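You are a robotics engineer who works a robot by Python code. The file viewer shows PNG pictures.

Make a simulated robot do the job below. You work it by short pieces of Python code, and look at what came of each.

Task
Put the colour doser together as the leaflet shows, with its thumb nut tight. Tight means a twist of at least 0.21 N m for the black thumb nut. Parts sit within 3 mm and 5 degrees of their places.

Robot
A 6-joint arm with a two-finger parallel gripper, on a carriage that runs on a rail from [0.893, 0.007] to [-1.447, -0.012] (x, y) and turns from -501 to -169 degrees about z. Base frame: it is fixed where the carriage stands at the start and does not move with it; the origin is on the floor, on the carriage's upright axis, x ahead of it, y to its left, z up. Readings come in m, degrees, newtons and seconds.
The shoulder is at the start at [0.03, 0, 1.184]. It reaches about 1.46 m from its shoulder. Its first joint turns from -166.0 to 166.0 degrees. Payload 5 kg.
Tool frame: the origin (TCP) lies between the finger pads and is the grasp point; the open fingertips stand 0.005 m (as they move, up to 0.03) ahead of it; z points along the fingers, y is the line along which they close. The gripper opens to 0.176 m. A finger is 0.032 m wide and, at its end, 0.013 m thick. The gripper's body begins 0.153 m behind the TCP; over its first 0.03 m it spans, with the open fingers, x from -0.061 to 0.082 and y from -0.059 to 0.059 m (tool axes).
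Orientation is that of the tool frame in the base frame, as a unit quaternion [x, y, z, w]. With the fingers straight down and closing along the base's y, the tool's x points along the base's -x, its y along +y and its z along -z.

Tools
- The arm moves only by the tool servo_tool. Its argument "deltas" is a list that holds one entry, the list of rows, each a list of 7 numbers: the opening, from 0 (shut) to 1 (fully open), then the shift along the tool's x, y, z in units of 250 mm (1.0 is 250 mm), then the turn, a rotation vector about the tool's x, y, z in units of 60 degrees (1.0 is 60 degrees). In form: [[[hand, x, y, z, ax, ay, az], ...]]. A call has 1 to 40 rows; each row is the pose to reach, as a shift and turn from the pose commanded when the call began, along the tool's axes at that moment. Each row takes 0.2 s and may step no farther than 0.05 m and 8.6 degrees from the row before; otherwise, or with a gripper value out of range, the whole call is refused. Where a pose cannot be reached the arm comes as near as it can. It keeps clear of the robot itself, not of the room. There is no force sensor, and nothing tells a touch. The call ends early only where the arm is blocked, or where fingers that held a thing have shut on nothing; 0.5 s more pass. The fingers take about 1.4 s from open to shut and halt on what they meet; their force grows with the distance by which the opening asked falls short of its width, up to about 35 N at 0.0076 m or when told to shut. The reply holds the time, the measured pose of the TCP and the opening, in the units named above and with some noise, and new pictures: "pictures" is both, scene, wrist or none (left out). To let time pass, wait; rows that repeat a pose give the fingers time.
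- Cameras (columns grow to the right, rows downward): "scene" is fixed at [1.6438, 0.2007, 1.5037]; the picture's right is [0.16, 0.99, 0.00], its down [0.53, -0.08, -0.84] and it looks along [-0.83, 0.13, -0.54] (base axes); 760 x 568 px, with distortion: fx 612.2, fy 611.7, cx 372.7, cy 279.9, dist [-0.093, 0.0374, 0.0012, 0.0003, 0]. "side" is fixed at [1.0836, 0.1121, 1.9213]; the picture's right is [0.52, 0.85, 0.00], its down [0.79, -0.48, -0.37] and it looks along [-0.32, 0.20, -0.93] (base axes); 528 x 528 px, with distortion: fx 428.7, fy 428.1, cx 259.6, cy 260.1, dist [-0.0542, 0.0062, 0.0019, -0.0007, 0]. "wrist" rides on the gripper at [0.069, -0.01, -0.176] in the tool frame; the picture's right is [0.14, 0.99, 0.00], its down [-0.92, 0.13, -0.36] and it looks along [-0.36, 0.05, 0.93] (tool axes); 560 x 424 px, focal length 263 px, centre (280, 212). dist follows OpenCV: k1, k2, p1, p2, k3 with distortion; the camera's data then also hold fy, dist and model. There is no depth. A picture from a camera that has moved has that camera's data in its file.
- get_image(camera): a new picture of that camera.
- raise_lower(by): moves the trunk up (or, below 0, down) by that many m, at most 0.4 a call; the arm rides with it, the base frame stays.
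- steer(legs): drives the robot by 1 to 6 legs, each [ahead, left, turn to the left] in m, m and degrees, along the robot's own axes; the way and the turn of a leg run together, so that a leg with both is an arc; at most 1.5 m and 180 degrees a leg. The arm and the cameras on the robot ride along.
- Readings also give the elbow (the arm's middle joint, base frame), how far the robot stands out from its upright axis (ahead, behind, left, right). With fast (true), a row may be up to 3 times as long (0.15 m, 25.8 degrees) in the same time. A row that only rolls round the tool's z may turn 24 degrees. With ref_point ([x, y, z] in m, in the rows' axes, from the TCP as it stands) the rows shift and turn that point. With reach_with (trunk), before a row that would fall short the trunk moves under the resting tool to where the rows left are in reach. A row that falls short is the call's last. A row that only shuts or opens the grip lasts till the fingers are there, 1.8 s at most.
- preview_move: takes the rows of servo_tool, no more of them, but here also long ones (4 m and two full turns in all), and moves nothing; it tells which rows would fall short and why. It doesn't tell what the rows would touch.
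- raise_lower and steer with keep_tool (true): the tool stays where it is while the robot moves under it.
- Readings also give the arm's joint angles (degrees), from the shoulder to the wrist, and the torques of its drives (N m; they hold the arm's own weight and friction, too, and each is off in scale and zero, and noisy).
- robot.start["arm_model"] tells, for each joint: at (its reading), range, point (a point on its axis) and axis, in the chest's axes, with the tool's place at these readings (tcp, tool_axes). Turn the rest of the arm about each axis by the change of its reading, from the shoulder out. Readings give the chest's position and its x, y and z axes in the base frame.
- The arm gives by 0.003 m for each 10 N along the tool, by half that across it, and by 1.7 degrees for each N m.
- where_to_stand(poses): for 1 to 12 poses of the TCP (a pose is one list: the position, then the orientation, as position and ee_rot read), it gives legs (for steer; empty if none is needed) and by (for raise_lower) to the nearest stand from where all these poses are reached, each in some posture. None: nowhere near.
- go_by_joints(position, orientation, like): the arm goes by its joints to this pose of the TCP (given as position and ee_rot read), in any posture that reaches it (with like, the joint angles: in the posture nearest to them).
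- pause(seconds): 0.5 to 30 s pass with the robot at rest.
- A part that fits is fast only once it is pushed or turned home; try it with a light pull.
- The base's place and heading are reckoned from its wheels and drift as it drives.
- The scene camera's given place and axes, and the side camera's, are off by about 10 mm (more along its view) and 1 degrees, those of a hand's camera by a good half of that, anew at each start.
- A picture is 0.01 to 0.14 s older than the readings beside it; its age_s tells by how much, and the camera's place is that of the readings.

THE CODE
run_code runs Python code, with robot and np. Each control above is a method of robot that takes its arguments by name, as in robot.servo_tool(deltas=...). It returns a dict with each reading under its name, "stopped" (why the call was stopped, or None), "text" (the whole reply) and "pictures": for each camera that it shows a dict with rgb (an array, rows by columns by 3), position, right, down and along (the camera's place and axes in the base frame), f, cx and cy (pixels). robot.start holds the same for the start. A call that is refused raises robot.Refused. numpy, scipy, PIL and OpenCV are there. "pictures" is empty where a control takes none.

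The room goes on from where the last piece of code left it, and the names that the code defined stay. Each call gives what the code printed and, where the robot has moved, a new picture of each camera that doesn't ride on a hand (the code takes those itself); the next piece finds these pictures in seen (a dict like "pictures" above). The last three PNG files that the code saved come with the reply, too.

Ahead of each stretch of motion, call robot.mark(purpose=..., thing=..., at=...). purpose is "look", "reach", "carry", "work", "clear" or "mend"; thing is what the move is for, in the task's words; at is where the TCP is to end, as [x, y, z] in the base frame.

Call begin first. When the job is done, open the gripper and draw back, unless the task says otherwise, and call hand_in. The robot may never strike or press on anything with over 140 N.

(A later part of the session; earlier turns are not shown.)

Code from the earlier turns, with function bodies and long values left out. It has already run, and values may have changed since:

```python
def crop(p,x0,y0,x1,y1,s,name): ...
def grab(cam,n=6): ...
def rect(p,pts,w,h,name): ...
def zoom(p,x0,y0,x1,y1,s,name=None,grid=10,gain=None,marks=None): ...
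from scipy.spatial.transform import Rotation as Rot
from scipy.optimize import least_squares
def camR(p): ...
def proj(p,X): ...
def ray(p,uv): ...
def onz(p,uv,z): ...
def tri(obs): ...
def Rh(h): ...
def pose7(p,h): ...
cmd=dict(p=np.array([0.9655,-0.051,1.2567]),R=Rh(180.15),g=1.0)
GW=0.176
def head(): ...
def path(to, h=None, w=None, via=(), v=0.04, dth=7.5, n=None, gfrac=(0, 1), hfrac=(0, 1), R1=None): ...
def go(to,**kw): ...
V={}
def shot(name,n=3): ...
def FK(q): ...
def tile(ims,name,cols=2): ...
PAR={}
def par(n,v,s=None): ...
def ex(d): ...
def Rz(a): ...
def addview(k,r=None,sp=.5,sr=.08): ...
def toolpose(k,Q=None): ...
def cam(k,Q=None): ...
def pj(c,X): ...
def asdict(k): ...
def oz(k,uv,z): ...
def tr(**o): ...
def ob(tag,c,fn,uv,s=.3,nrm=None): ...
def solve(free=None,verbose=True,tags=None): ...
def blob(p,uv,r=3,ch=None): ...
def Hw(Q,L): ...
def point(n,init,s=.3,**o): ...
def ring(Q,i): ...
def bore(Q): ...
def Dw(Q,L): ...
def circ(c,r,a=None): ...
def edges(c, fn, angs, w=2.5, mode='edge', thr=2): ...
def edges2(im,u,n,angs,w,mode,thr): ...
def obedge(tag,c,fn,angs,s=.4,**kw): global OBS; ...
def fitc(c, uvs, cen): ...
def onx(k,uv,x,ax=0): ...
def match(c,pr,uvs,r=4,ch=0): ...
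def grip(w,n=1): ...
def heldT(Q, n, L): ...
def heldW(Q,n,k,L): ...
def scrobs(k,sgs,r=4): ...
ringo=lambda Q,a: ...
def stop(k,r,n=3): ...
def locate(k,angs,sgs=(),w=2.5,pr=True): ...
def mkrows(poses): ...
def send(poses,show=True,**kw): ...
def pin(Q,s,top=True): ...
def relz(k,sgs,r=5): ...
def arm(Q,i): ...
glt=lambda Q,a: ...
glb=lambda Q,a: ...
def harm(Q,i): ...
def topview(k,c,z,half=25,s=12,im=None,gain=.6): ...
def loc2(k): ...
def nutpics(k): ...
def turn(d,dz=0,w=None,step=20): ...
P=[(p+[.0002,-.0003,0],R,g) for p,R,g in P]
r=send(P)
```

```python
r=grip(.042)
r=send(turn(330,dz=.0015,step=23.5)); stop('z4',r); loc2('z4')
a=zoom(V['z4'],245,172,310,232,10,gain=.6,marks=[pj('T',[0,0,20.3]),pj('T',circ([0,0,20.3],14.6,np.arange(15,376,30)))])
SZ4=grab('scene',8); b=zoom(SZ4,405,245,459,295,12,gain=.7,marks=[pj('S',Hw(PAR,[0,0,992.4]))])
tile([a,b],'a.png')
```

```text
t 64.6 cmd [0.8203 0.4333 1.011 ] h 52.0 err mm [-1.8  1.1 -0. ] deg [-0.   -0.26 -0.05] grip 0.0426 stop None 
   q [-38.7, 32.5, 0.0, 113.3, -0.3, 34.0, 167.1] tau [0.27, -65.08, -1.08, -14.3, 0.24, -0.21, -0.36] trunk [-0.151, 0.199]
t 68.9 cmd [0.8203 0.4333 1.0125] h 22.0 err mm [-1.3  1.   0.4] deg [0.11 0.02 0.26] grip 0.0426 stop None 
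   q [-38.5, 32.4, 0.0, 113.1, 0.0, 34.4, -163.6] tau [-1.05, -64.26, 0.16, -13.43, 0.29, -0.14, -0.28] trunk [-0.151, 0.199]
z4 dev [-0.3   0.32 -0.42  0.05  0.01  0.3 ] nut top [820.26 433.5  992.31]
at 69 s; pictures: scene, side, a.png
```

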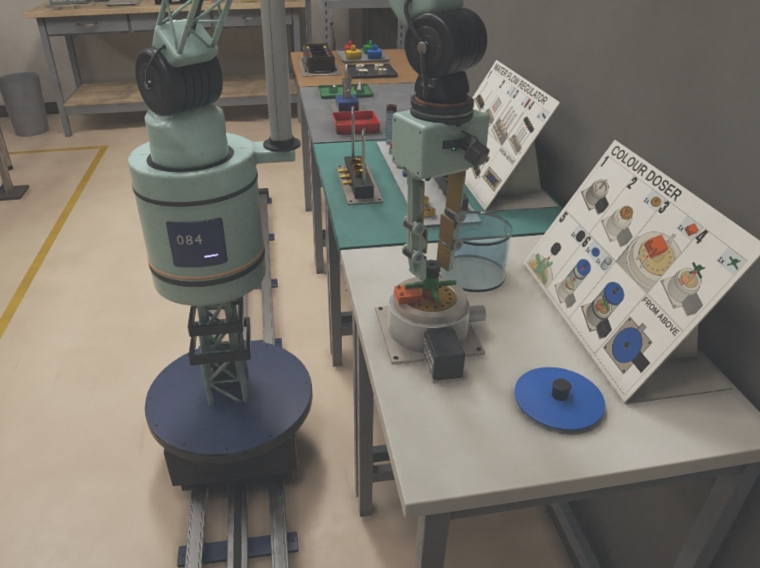

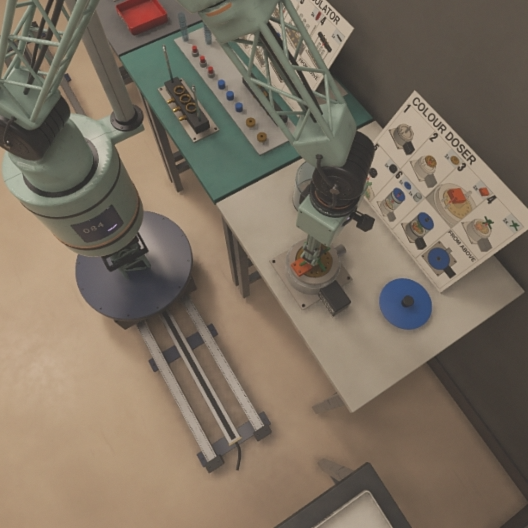

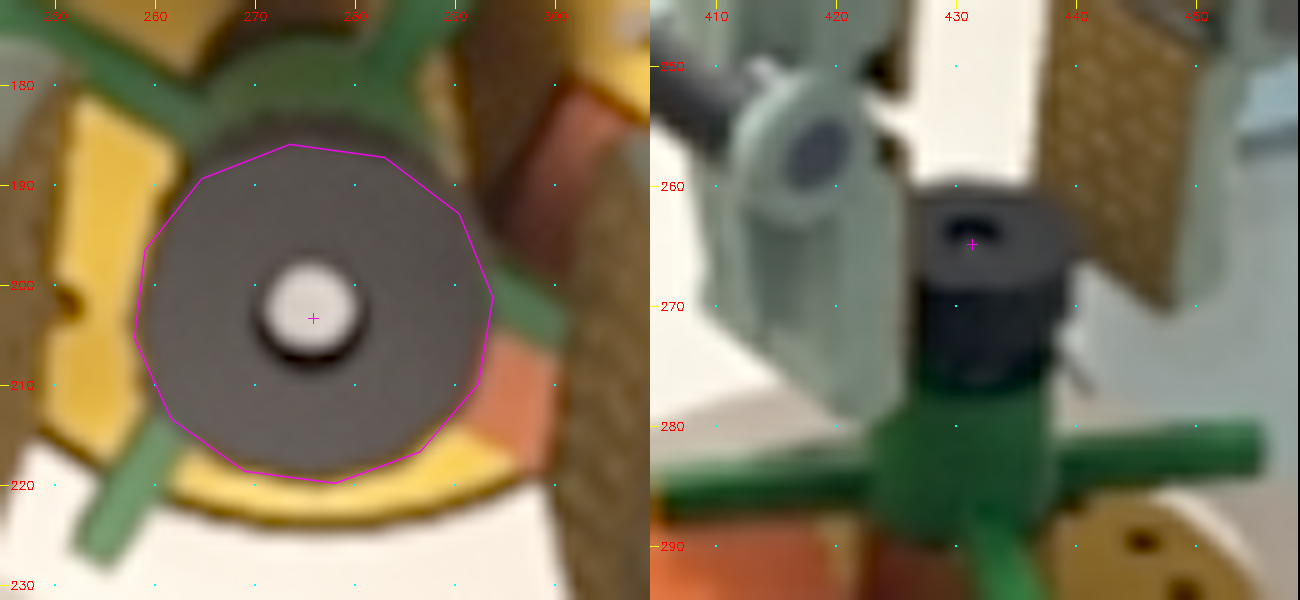

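```python
r=grip(.0245)
P=turn(-168,dz=-.0015); P=[(p+[0,.0002,0],R,g) for p,R,g in P]
r=send(P); stop('z5',r); loc2('z5')
def nutpics(k):
    a=zoom(V[k],245,172,310,232,10,gain=.6,marks=[pj('T',[0,0,20.3]),pj('T',circ([0,0,20.3],14.6,np.arange(15,376,30)))])
    b=zoom(grab('scene',6),400,245,460,305,10,gain=.7)
    tile([a,b],'a.png')
nutpics('z5')
```

```text
t 69.8 cmd [0.8203 0.4333 1.0125] h 22.0 err mm [-1.4  1.3  0.3] deg [0.   0.   0.26] grip 0.0296 stop None 
   q [-38.6, 32.4, 0.0, 113.1, 0.0, 34.4, -163.5] tau [0.87, -63.16, -1.05, -14.68, -0.31, -0.29, -0.19] trunk [-0.151, 0.199]
t 72.2 cmd [0.8203 0.4335 1.011 ] h 214.0 err mm [-1.   1.1  1.6] deg [ 0.29 -0.15 -0.06] grip 0.0296 stop None 
   q [-38.5, 32.4, 0.0, 113.2, 0.1, 34.0, 4.8] tau [1.61, -60.46, -0.89, -11.91, 0.34, 0.76, -0.3] trunk [-0.151, 0.199]
z5 dev [-0.07  0.46  0.59  0.25 -0.25 -0.  ] nut top [820.05 434.11 991.82]
at 72 s; pictures: scene, side, a.png
```

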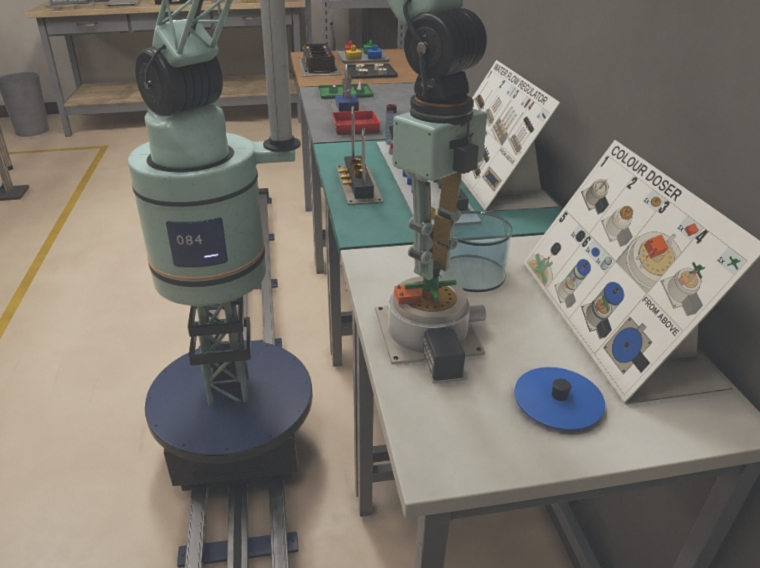

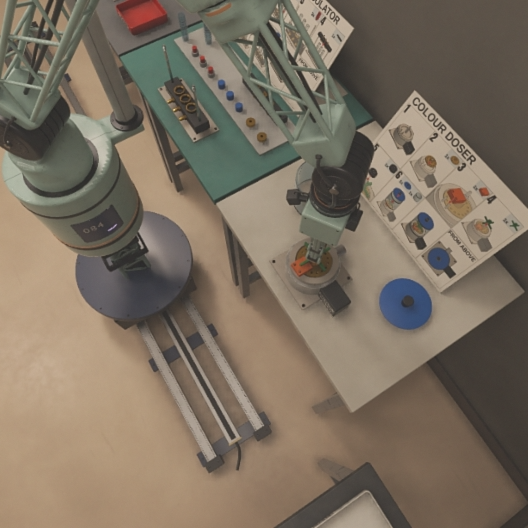

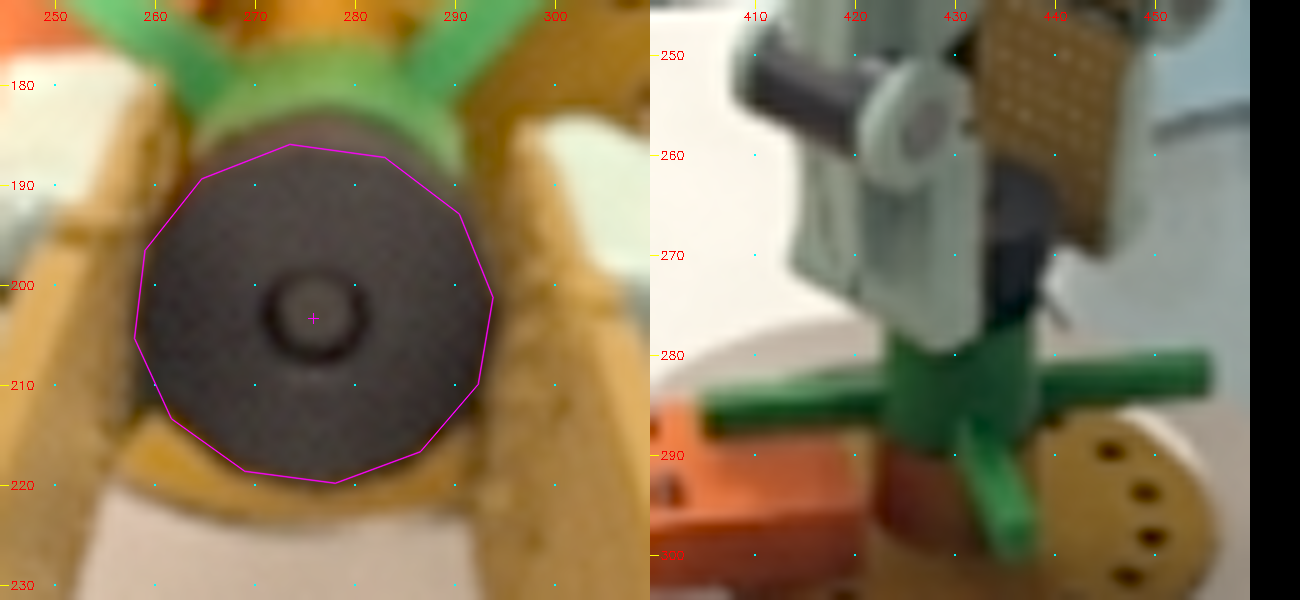

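```python
def lag(r): return r['joint torques'][6], np.degrees(Rot.from_matrix(Rot.from_quat(r['ee_rot']).as_matrix()@cmd['R'].T).as_rotvec())[2]
r=send(turn(-82,dz=-.0004)); stop('z6',r); loc2('z6'); k='z6'
t6,l6=lag(r)
if t6<.25 and PAR['vz6'][5]<.45:
    r=send(turn(-80,dz=-.0004)); stop('z7',r); loc2('z7'); k='z7'
nutpics(k)
```

```text
t 73.6 cmd [0.8203 0.4335 1.0106] h 132.0 err mm [-1.1  0.7  1.6] deg [-0.09 -0.21  0.1 ] grip 0.0296 stop None 
   q [-38.6, 32.5, 0.0, 113.1, -0.2, 34.3, 86.9] tau [0.22, -62.01, -1.4, -10.14, 1.69, 0.25, -0.86] trunk [-0.151, 0.199]
z6 dev [-0.29  0.7   0.1  -0.16 -0.19  0.03] nut top [820.12 434.43 990.93]
t 75.1 cmd [0.8203 0.4335 1.0102] h 52.0 err mm [-1.4  0.5  1.2] deg [-0.2   0.16 -0.15] grip 0.0296 stop None 
   q [-38.6, 32.7, 0.0, 112.8, -0.1, 34.8, 167.2] tau [0.51, -60.2, -0.1, -10.88, -0.1, -0.32, -0.24] trunk [-0.151, 0.199]
z7 dev [-0.28  0.54  0.39 -0.26  0.15 -0.17] nut top [820.26 433.96 990.82]
at 75 s; pictures: scene, side, a.png
```

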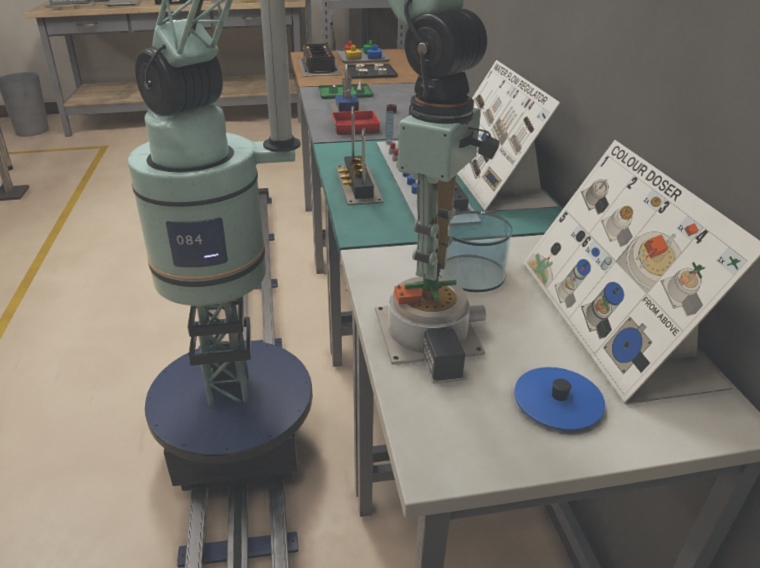

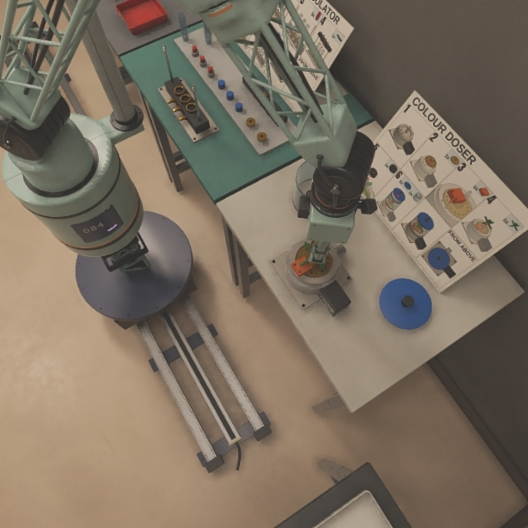

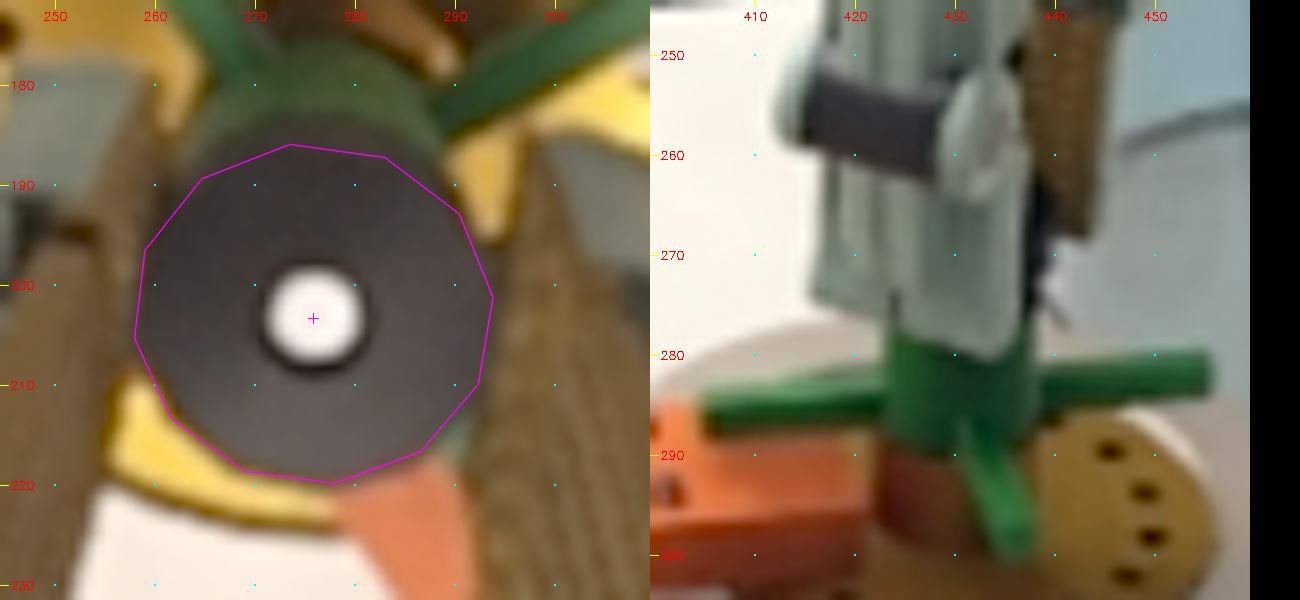

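```python
r=grip(.042)
r=send(turn(330,dz=.0008,step=23.5)); stop('z8',r); loc2('z8')
a0=zoom(V['z8'],245,172,310,232,10,gain=.6,marks=[pj('T',[0,0,20.3]),pj('T',circ([0,0,20.3],14.6,np.arange(15,376,30)))])
SZ8=grab('scene',8); b0=zoom(SZ8,405,245,459,295,12,gain=.7,marks=[pj('S',Hw(PAR,[0,0,992.4]))]); tile([a0,b0],'b.png')
r=grip(.0245)
r=send(turn(-90,dz=-.0008)); stop('z9',r); loc2('z9'); nutpics('z9')
```

```text
t 75.7 cmd [0.8203 0.4335 1.0102] h 52.0 err mm [-1.6  0.7  0.5] deg [-0.1   0.21  0.05] grip 0.0416 stop None 
   q [-38.7, 32.6, 0.0, 113.1, -0.1, 34.5, 166.9] tau [1.18, -64.18, -0.74, -13.5, 0.28, -0.31, 0.02] trunk [-0.151, 0.199]
t 80.0 cmd [0.8203 0.4335 1.011 ] h 22.0 err mm [-2.3  0.   1. ] deg [-0.16  0.2   0.26] grip 0.0416 stop None 
   q [-38.6, 32.6, 0.0, 113.0, -0.2, 34.6, -163.3] tau [-0.2, -63.2, -0.59, -13.74, 0.41, -0.27, -0.2] trunk [-0.151, 0.199]
z8 dev [-0.8   0.09 -0.75 -0.21  0.16  0.31] nut top [819.71 433.38 990.48]
t 81.0 cmd [0.8203 0.4335 1.011 ] h 22.0 err mm [-2.2  0.3  0.7] deg [-0.22 -0.04  0.01] grip 0.0299 stop None 
   q [-38.6, 32.6, 0.0, 113.0, -0.2, 34.6, -162.9] tau [0.75, -62.41, 1.09, -14.08, -0.02, -0.15, -0.35] trunk [-0.151, 0.199]
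t 82.5 cmd [0.8203 0.4335 1.0102] h 292.0 err mm [-2.1  1.4  0.1] deg [ 0.13  0.19 -0.24] grip 0.0299 stop None 
   q [-38.5, 32.6, 0.0, 113.0, 0.4, 34.3, -73.3] tau [2.42, -62.41, -1.26, -10.89, -0.4, 0.24, -0.24] trunk [-0.151, 0.199]
z9 dev [-0.14  0.9   0.11  0.19  0.16 -0.22] nut top [819.98 434.2  990.54]
at 83 s; pictures: scene, side, b.png, a.png
```

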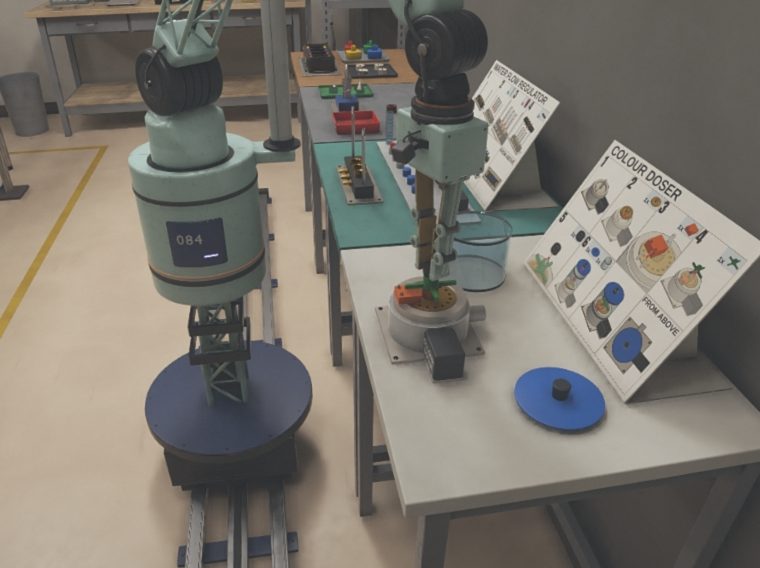

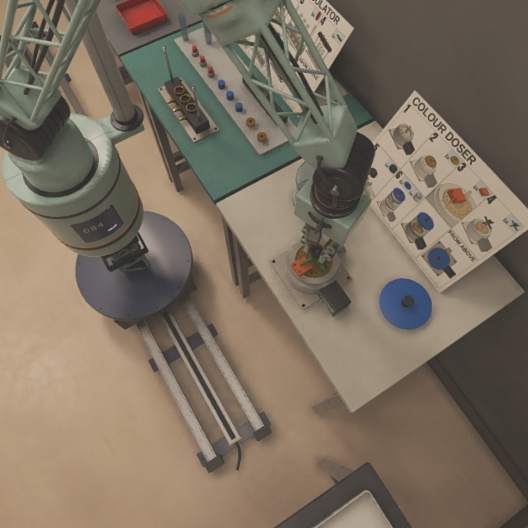

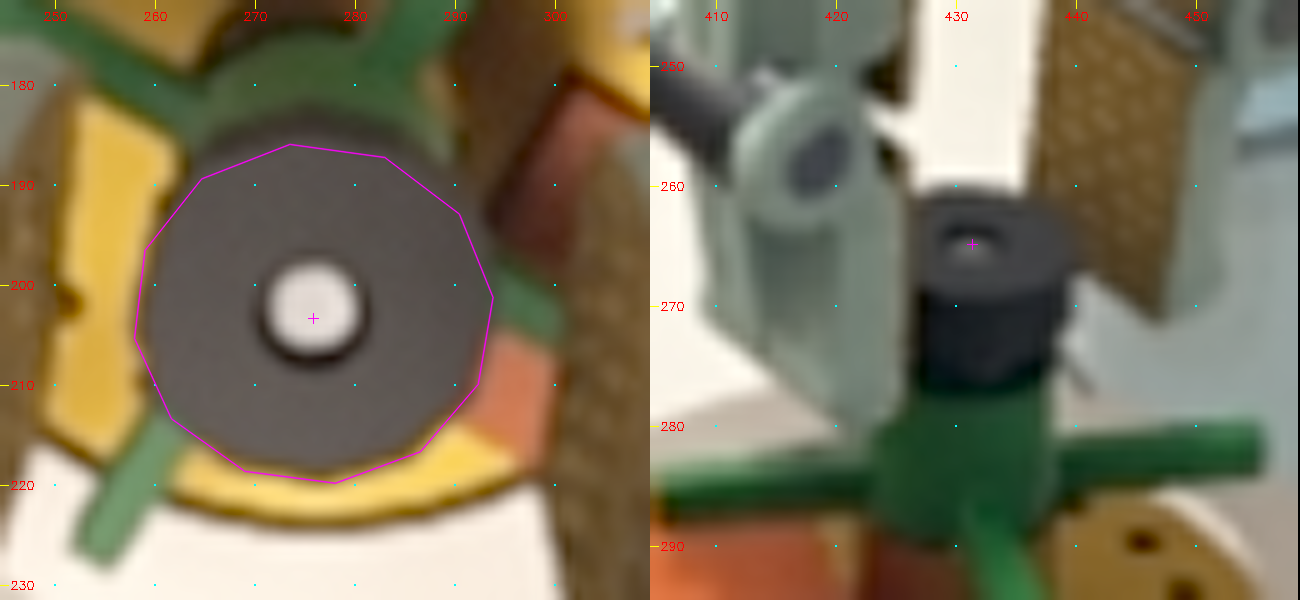

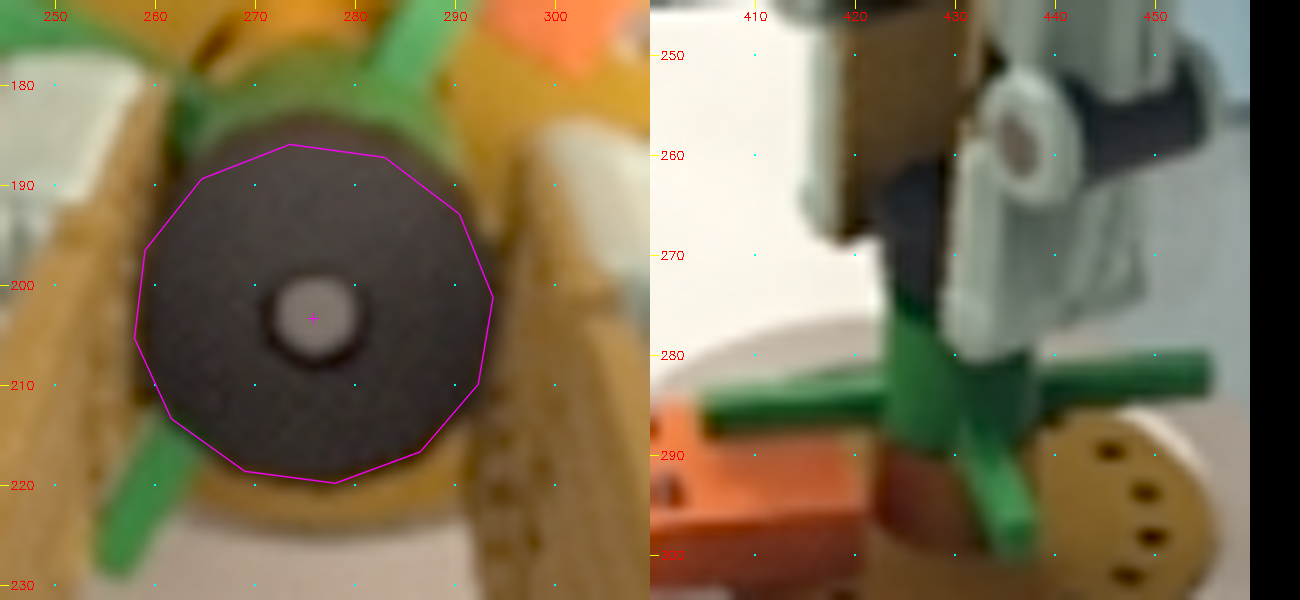

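```python
def phase(k):
    im=V[k]['f32']; out=[]
    for z,angs in [(19.8,np.arange(128,233,2.)),(30.7,np.arange(-45,46,2.))]:
        fn=lambda a:circ([0,0,z],14.4,a)
        u=pj('T',fn(angs)); t=pj('T',fn(angs+.01))-u; t/=np.linalg.norm(t,axis=1,keepdims=True); n=np.c_[t[:,1],-t[:,0]]
        a,uv,n=edges2(im,u,n,angs,2,'edge',2)
        P3=oz('T',uv,z); rr=np.hypot(P3[:,0],P3[:,1]); th=np.arctan2(P3[:,1],P3[:,0])
        M=np.c_[np.ones_like(th),np.cos(th),np.sin(th),np.cos(12*th),np.sin(12*th)]
        c=least_squares(lambda c:M@c-rr,[14.4,0,0,0,0],loss='soft_l1',f_scale=.1).x
        out+=[round(float(np.hypot(c[3],c[4])),2),round(float(np.degrees(np.arctan2(c[4],c[3]))/12%30),1)]
    return out
for k in ['v','w','x','y','z','z1','z2','z3','z4','z5','z6','z7','z8','z9']: print(k,phase(k))
def topedge(p):
    g=p['f32'][255:264,429:434].mean((1,2)); lo,hi=g[-2],g[0]; i=np.argmax(g<(lo+hi)/2); return 255+i-1+(g[i-1]-(lo+hi)/2)/(g[i-1]-g[i])
print(topedge(SZ4),topedge(SZ8), pj('S',Hw(PAR,[[-14.5,0,993],[-14.5,0,992]])))
tile([topview('T',[0,0],19.8,20,8,V[k],.5) for k in ['z1','z2','z3','z4','z5','z6','z7','z8','z9']],'a.png',3)
```

```text
v [0.16, 17.0, 0.17, 10.5]
w [0.17, 15.1, 0.12, 14.3]
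x [0.21, 12.7, 0.11, 22.3]
y [0.06, 14.1, 0.13, 23.6]
z [0.19, 17.7, 0.16, 3.6]
z1 [0.18, 18.5, 0.09, 2.7]
z2 [0.16, 19.0, 0.19, 16.0]
z3 [0.16, 20.2, 0.23, 3.5]
z4 [0.17, 22.7, 0.11, 4.2]
z5 [0.16, 20.3, 0.08, 19.5]
z6 [0.19, 20.9, 0.13, 27.8]
z7 [0.18, 18.3, 0.12, 5.9]
z8 [0.22, 20.0, 0.13, 16.9]
z9 [0.2, 19.3, 0.13, 20.4]
259.43526086211205 259.8565930724144 [[429.265  260.0821]
 [429.23   260.5999]]
at 83 s; pictures: a.png
```

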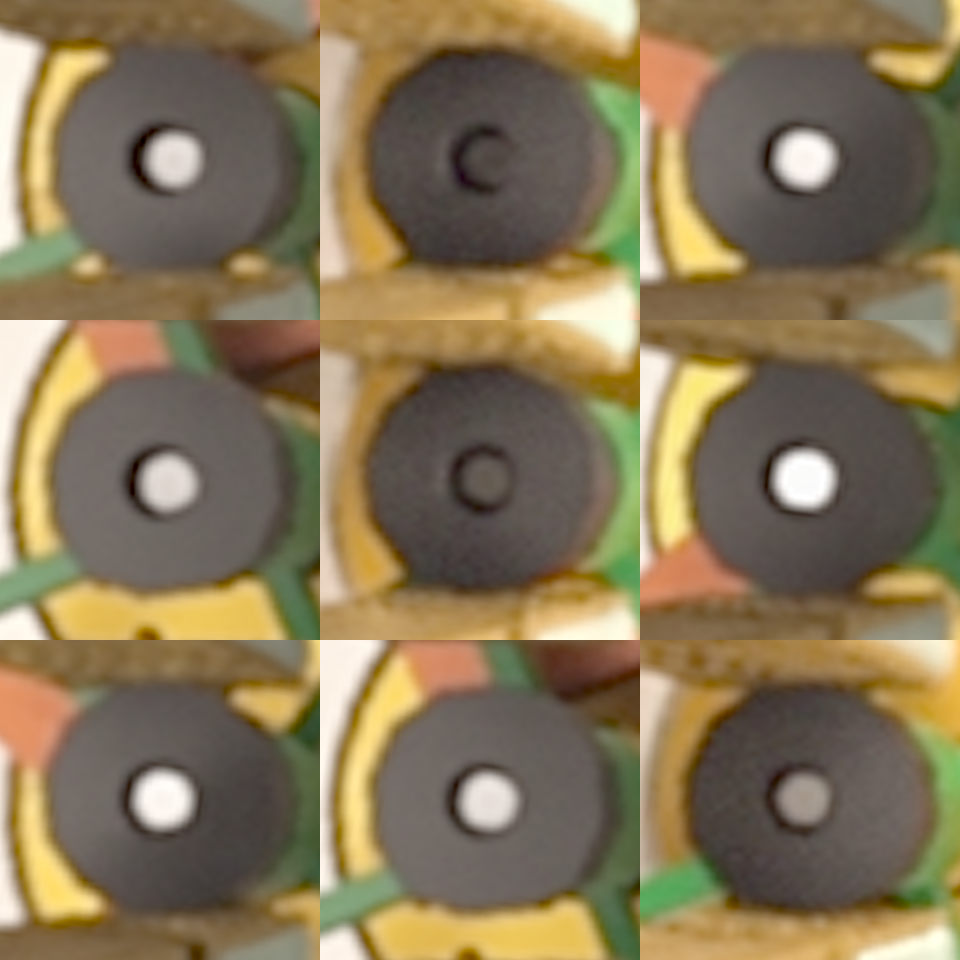

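```python
cnt=10
def step(d,dz=0,w=None,step=20):
    global cnt,r
    k='z%d'%cnt; cnt+=1
    r=send(turn(d,dz=dz,w=w,step=step)); stop(k,r); loc2(k); ph=phase(k); print('   phase',ph)
    return k,r['joint torques'][6],PAR['v'+k][5],ph[1]
for i in range(3):
    k,t6,l6,ph=step(-75)
    if t6>.25 or l6>.45 or abs(ph-19.5)>5: break
nutpics(k)
```

```text
t 83.8 cmd [0.8203 0.4335 1.0102] h 217.0 err mm [0.8 2.5 0.4] deg [-0.11 -0.04 -0.17] grip 0.0299 stop None 
   q [-38.6, 32.7, 0.0, 113.0, -0.1, 34.2, 2.0] tau [0.53, -62.46, -0.8, -11.45, 0.74, 0.67, -0.35] trunk [-0.151, 0.199]
z10 dev [ 0.32  0.83 -0.5  -0.02 -0.13 -0.1 ] nut top [820.39 434.38 989.93]
   phase [0.13, 19.0, 0.13, 22.9]
t 85.0 cmd [0.8203 0.4335 1.0102] h 142.0 err mm [-0.1  1.1 -0.4] deg [-0.04 -0.11 -0.07] grip 0.0299 stop None 
   q [-38.6, 32.7, 0.0, 113.1, -0.1, 34.3, 77.0] tau [-3.74, -64.44, -0.39, -13.0, 1.3, 0.01, -1.02] trunk [-0.151, 0.199]
z11 dev [ 0.12  0.56 -1.4  -0.11 -0.06  0.  ] nut top [820.44 434.3  989.03]
   phase [0.17, 18.3, 0.15, 16.3]
t 86.4 cmd [0.8203 0.4335 1.0102] h 67.0 err mm [-1.2  0.4 -1. ] deg [-0.19 -0.13 -0.  ] grip 0.0299 stop None 
   q [-38.7, 32.7, 0.0, 113.1, -0.4, 34.3, 152.4] tau [1.56, -63.84, -1.5, -12.62, -0.05, -0.26, -0.24] trunk [-0.151, 0.199]
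z12 dev [-0.59  0.13 -1.63 -0.26 -0.12 -0.03] nut top [820.03 433.63 988.81]
   phase [0.21, 19.2, 0.04, 14.5]
at 86 s; pictures: scene, side, a.png
```

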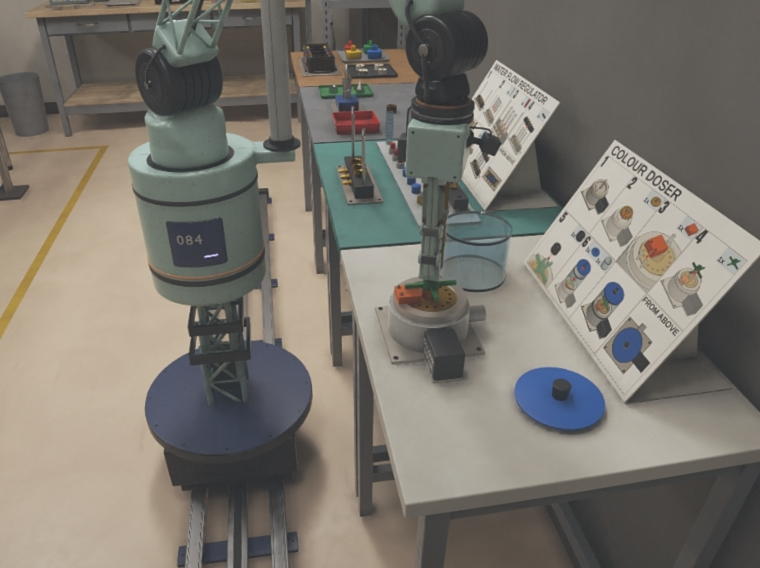

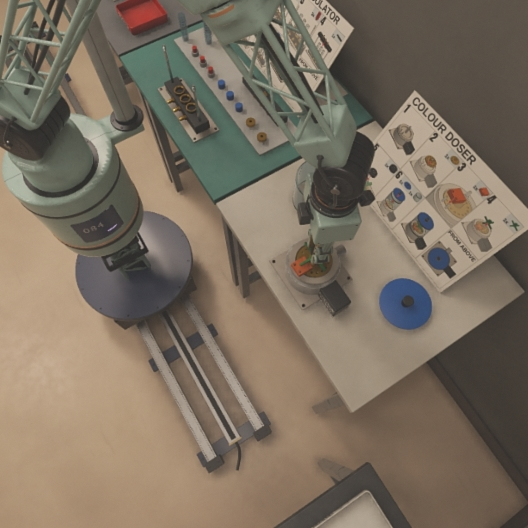

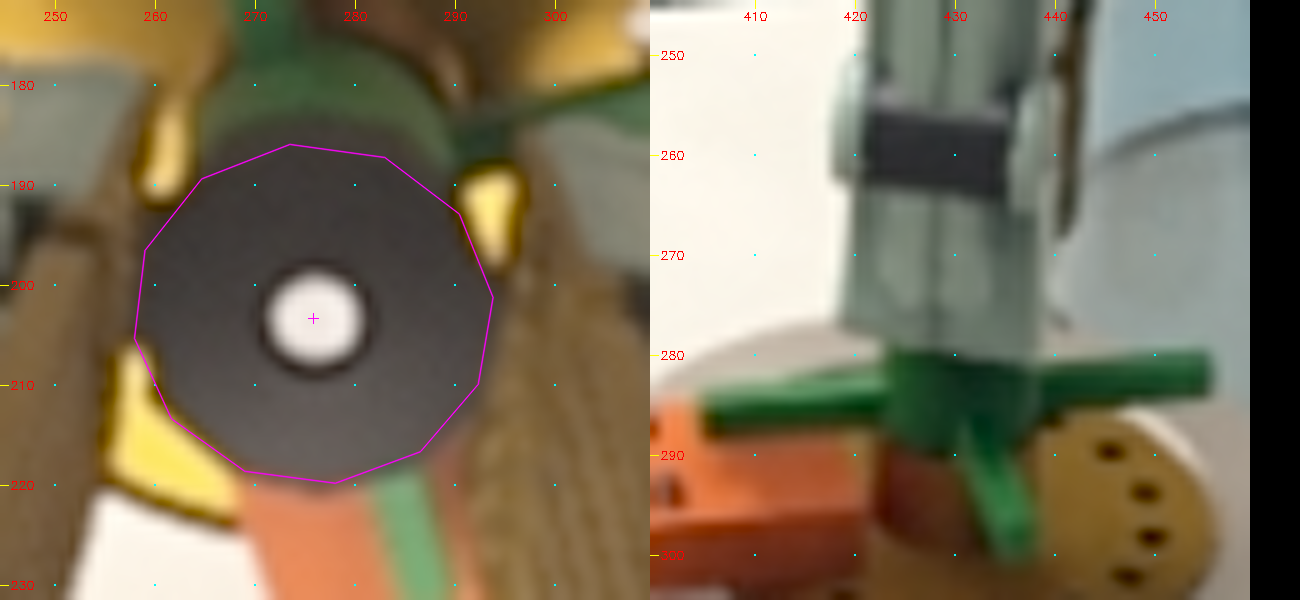

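```python
r=grip(.042)
r=send(turn(300,step=23.5)); stop('o3',r); loc2('o3'); print(phase('o3'))
a0=zoom(V['o3'],245,172,310,232,10,gain=.6,marks=[pj('T',[0,0,20.3]),pj('T',circ([0,0,20.3],14.6,np.arange(15,376,30)))])
SO3=grab('scene',8); b0=zoom(SO3,405,245,459,295,12,gain=.7,marks=[pj('S',Hw(PAR,[0,0,992.4]))]); tile([a0,b0],'b.png'); print(topedge(SO3))
r=grip(.0245)
k,t6,l6,ph=step(-45,dz=-.0008,step=13)
nutpics(k)
```

```text
t 87.3 cmd [0.8203 0.4335 1.0102] h 67.0 err mm [-1.2  0.4 -1. ] deg [-0.25 -0.03 -0.26] grip 0.0418 stop None 
   q [-38.7, 32.7, 0.0, 113.1, -0.5, 34.3, 152.4] tau [1.09, -63.14, -0.4, -13.12, 0.14, -0.21, -0.11] trunk [-0.151, 0.199]
t 91.1 cmd [0.8203 0.4335 1.0102] h 7.0 err mm [-2.9 -0.4  0.3] deg [-0.24  0.1   0.34] grip 0.0418 stop None 
   q [-38.6, 32.7, 0.0, 113.0, -0.2, 34.5, -148.4] tau [1.51, -65.18, -0.85, -13.96, 0.29, -0.3, -0.11] trunk [-0.151, 0.199]
o3 dev [-0.77  0.65 -0.86 -0.22  0.12  0.37] nut top [819.71 433.88 989.57]
[0.19, 19.7, 0.18, 21.4]
260.624041557312
t 91.9 cmd [0.8203 0.4335 1.0102] h 7.0 err mm [-2.7 -0.2 -0.1] deg [-0.13  0.22 -0.12] grip 0.0297 stop None 
   q [-38.6, 32.7, 0.0, 113.0, -0.1, 34.4, -148.0] tau [0.79, -64.11, 0.27, -13.34, -0.11, -0.08, 0.1] trunk [-0.151, 0.199]
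t 93.1 cmd [0.8203 0.4335 1.0094] h 322.0 err mm [-1.   2.2  0.8] deg [ 0.22  0.29 -0.17] grip 0.0297 stop None 
   q [-38.5, 32.7, 0.0, 113.0, 0.3, 34.4, -103.4] tau [0.8, -64.21, -0.53, -13.57, -0.38, 0.78, -0.28] trunk [-0.151, 0.199]
z13 dev [-0.27  0.67 -0.16  0.15  0.28 -0.13] nut top [819.96 433.93 989.47]
   phase [0.14, 18.5, 0.19, 21.2]
at 93 s; pictures: scene, side, b.png, a.png
```

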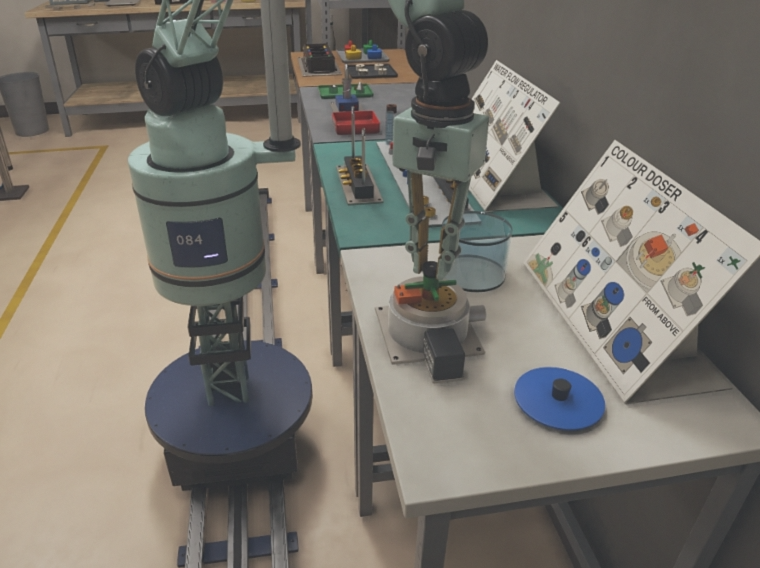

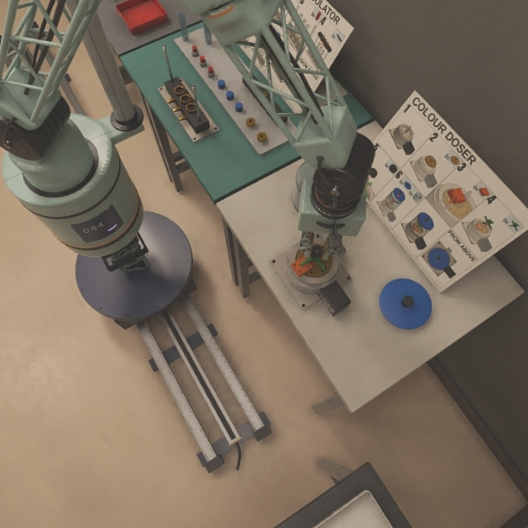

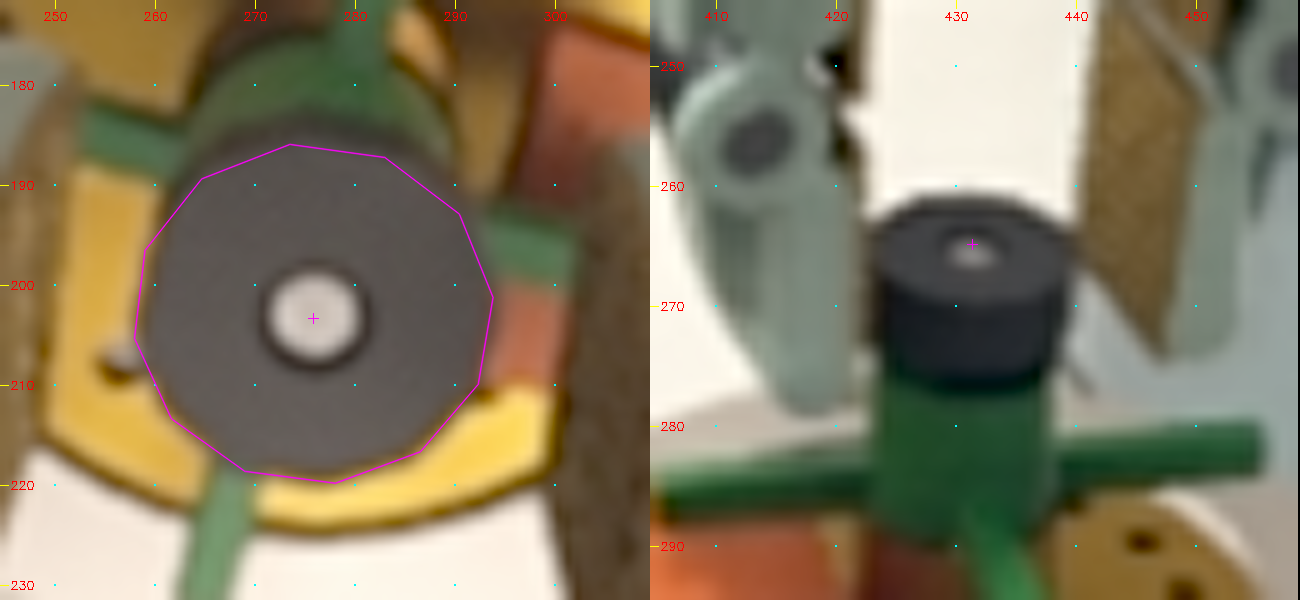

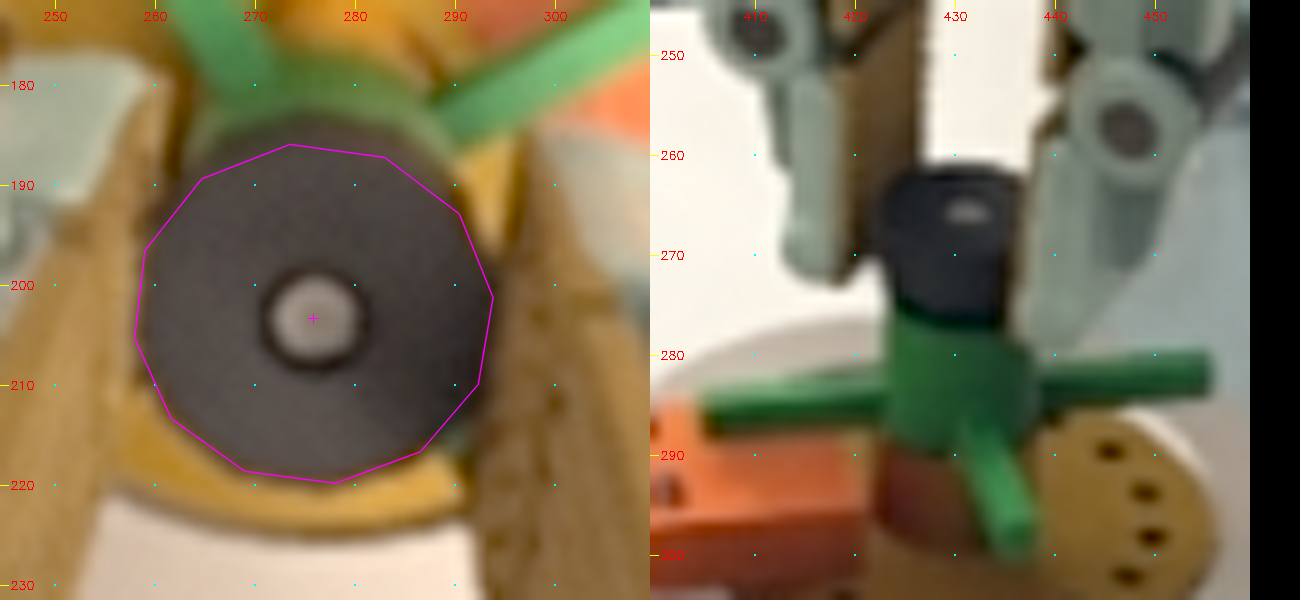

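```python
for d in (-105,-75,-75):
    k,t6,l6,ph=step(d,step=18)
    if t6>.25 or l6>.45 or abs(ph-19.3)>5: break
nutpics(k)
```

```text
t 94.8 cmd [0.8203 0.4335 1.0094] h 217.0 err mm [-1.2  0.5 -1.2] deg [ 0.18 -0.18 -0.42] grip 0.0297 stop None 
   q [-38.6, 32.7, 0.0, 113.2, -0.1, 33.8, 2.3] tau [-0.88, -64.07, 0.74, -12.52, 0.6, 1.14, -0.29] trunk [-0.151, 0.199]
z14 dev [ 0.04  0.52 -0.96  0.15 -0.21 -0.38] nut top [820.14 434.12 988.67]
   phase [0.19, 19.1, 0.19, 20.0]
t 96.2 cmd [0.8203 0.4335 1.0094] h 142.0 err mm [-0.8  0.3 -0.3] deg [ 0.03 -0.25 -0.17] grip 0.029 stop None 
   q [-38.6, 32.7, 0.0, 113.2, -0.3, 33.9, 77.4] tau [-2.15, -65.47, -0.35, -13.21, 0.99, 0.1, -0.41] trunk [-0.151, 0.199]
z15 dev [ 0.08  0.32 -1.89 -0.08 -0.2  -0.14] nut top [820.44 434.08 987.74]
   phase [0.17, 16.7, 0.25, 19.1]
t 97.5 cmd [0.8203 0.4335 1.0094] h 67.0 err mm [-1.7 -0.3 -1. ] deg [ 0.06 -0.1  -0.26] grip 0.029 stop None 
   q [-38.6, 32.6, 0.0, 113.4, -0.1, 33.7, 152.1] tau [-1.38, -67.52, 1.77, -13.4, 0.75, 0.17, -0.32] trunk [-0.151, 0.199]
z16 dev [-0.53  0.14 -1.83  0.09 -0.17 -0.23] nut top [820.11 433.75 987.8 ]
   phase [0.27, 17.2, 0.16, 20.2]
at 98 s; pictures: scene, side, a.png
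```

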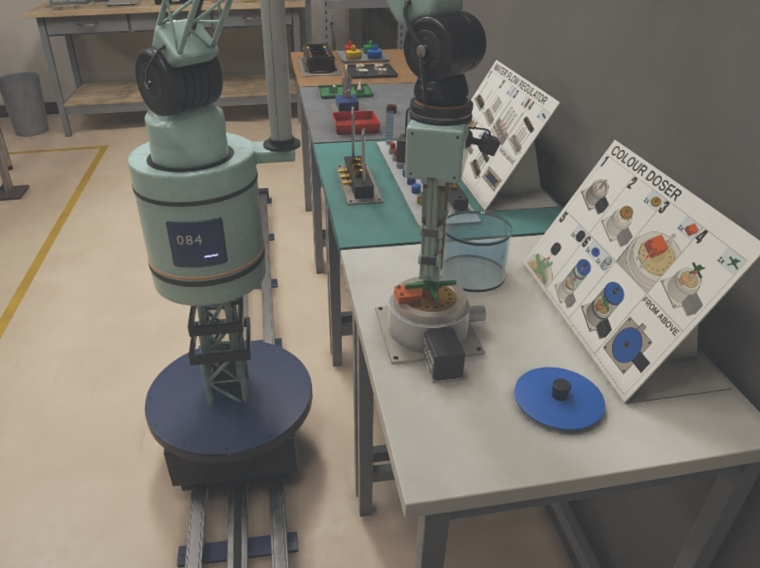

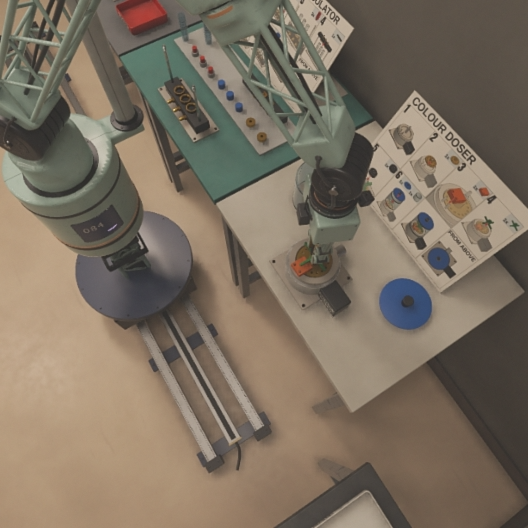

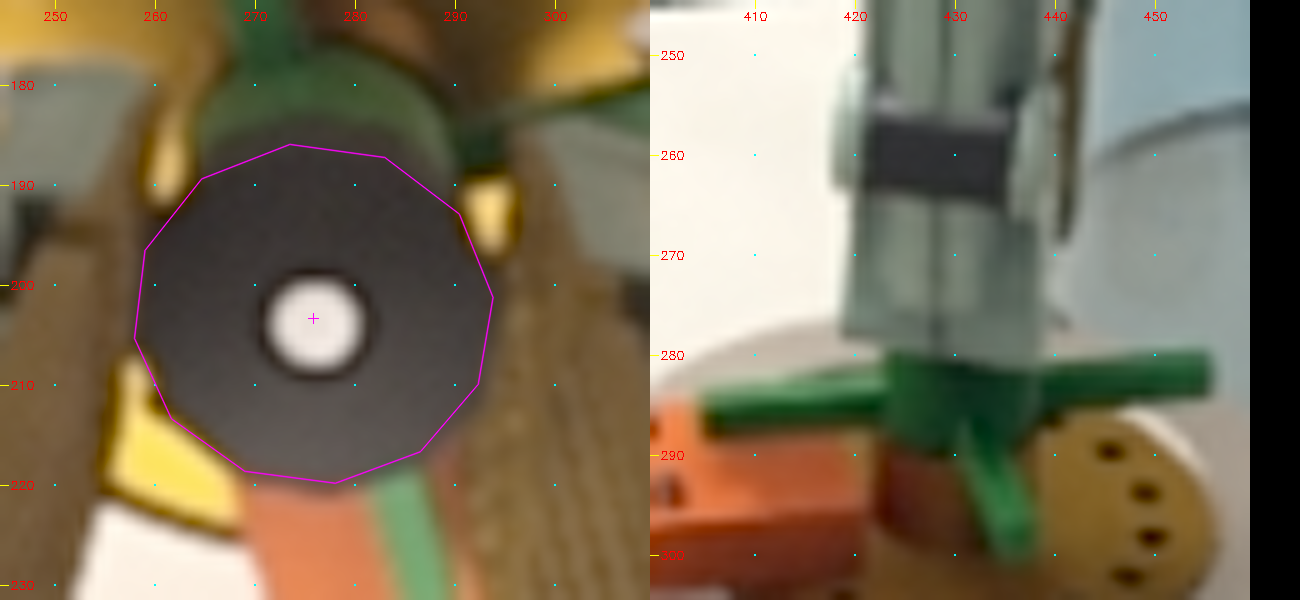

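```python
r=grip(.042)
r=send(turn(300,step=23.5)); stop('o4',r); loc2('o4'); ph0=phase('o4'); print(ph0)
a0=zoom(V['o4'],245,172,310,232,10,gain=.6,marks=[pj('T',[0,0,20.3]),pj('T',circ([0,0,20.3],14.6,np.arange(15,376,30)))])
SO4=grab('scene',8); b0=zoom(SO4,405,245,459,295,12,gain=.7,marks=[pj('S',Hw(PAR,[0,0,992.4]))]); tile([a0,b0],'b.png'); print(topedge(SO4))
r=grip(.0245)
for d,dz in ((-75,-.001),(-75,0),(-75,0),(-75,0)):
    k,t6,l6,ph=step(d,dz=dz,step=18)
    if t6>.2 or l6>.35 or abs(ph-ph0[1])>5: break
nutpics(k)
```

```text
t 98.3 cmd [0.8203 0.4335 1.0094] h 67.0 err mm [-1.9 -0.3 -0.3] deg [ 0.16 -0.03  0.25] grip 0.0423 stop None 
   q [-38.6, 32.6, 0.0, 113.4, 0.0, 33.8, 151.6] tau [0.98, -64.92, -1.38, -12.83, 0.23, -0.23, -0.26] trunk [-0.151, 0.199]
t 102.1 cmd [0.8203 0.4335 1.0094] h 7.0 err mm [-2.1  0.2 -0.4] deg [ 0.01 -0.11  0.57] grip 0.0423 stop None 
   q [-38.6, 32.7, 0.0, 113.3, -0.1, 33.9, -148.7] tau [-0.82, -64.7, -0.71, -13.92, 0.07, -0.03, -0.09] trunk [-0.151, 0.199]
o4 dev [-0.28  0.09 -1.36 -0.   -0.1   0.51] nut top [820.28 433.39 988.27]
[0.21, 19.8, 0.2, 16.5]
261.1930773407221
t 102.9 cmd [0.8203 0.4335 1.0094] h 7.0 err mm [0.1 0.9 0.8] deg [ 0.13 -0.22  0.11] grip 0.0282 stop None 
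   q [-38.6, 32.7, 0.0, 113.3, 0.0, 33.9, -148.2] tau [1.41, -64.62, -0.15, -14.37, 0.03, -0.07, -0.23] trunk [-0.151, 0.199]
t 104.3 cmd [0.8203 0.4335 1.0084] h 292.0 err mm [0.1 1.  1.5] deg [0.   0.   0.17] grip 0.0282 stop None 
   q [-38.6, 32.7, 0.0, 113.2, -0.1, 34.0, -73.3] tau [1.94, -64.72, -0.64, -12.42, -0.47, 0.56, 0.09] trunk [-0.151, 0.199]
z17 dev [ 0.09  0.28 -0.43  0.03 -0.02  0.21] nut top [820.28 433.53 988.21]
   phase [0.18, 18.5, 0.13, 19.5]
t 105.8 cmd [0.8203 0.4335 1.0084] h 217.0 err mm [-2.2  0.  -0.2] deg [ 0.04 -0.11 -0.06] grip 0.0282 stop None 
   q [-38.6, 32.7, 0.0, 113.3, -0.2, 33.8, 2.0] tau [2.68, -63.7, 0.49, -13.99, -0.1, 0.62, -0.27] trunk [-0.151, 0.199]
z18 dev [-0.37  0.21 -1.27  0.03 -0.19  0.  ] nut top [819.73 433.77 987.36]
   phase [0.14, 17.5, 0.13, 20.4]
t 107.4 cmd [0.8203 0.4335 1.0084] h 142.0 err mm [-2.5  0.3 -0.7] deg [ 0.04  0.11 -0.07] grip 0.0282 stop None 
   q [-38.5, 32.9, 0.0, 113.1, 0.4, 34.2, 76.5] tau [1.62, -66.92, -0.06, -13.81, -0.4, -0.01, -0.19] trunk [-0.151, 0.199]
z19 dev [-0.8   0.94 -1.12  0.06  0.13 -0.08] nut top [819.45 434.74 987.52]
   phase [0.21, 8.6, 0.03, 14.8]
at 107 s; pictures: scene, side, b.png, a.png
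```

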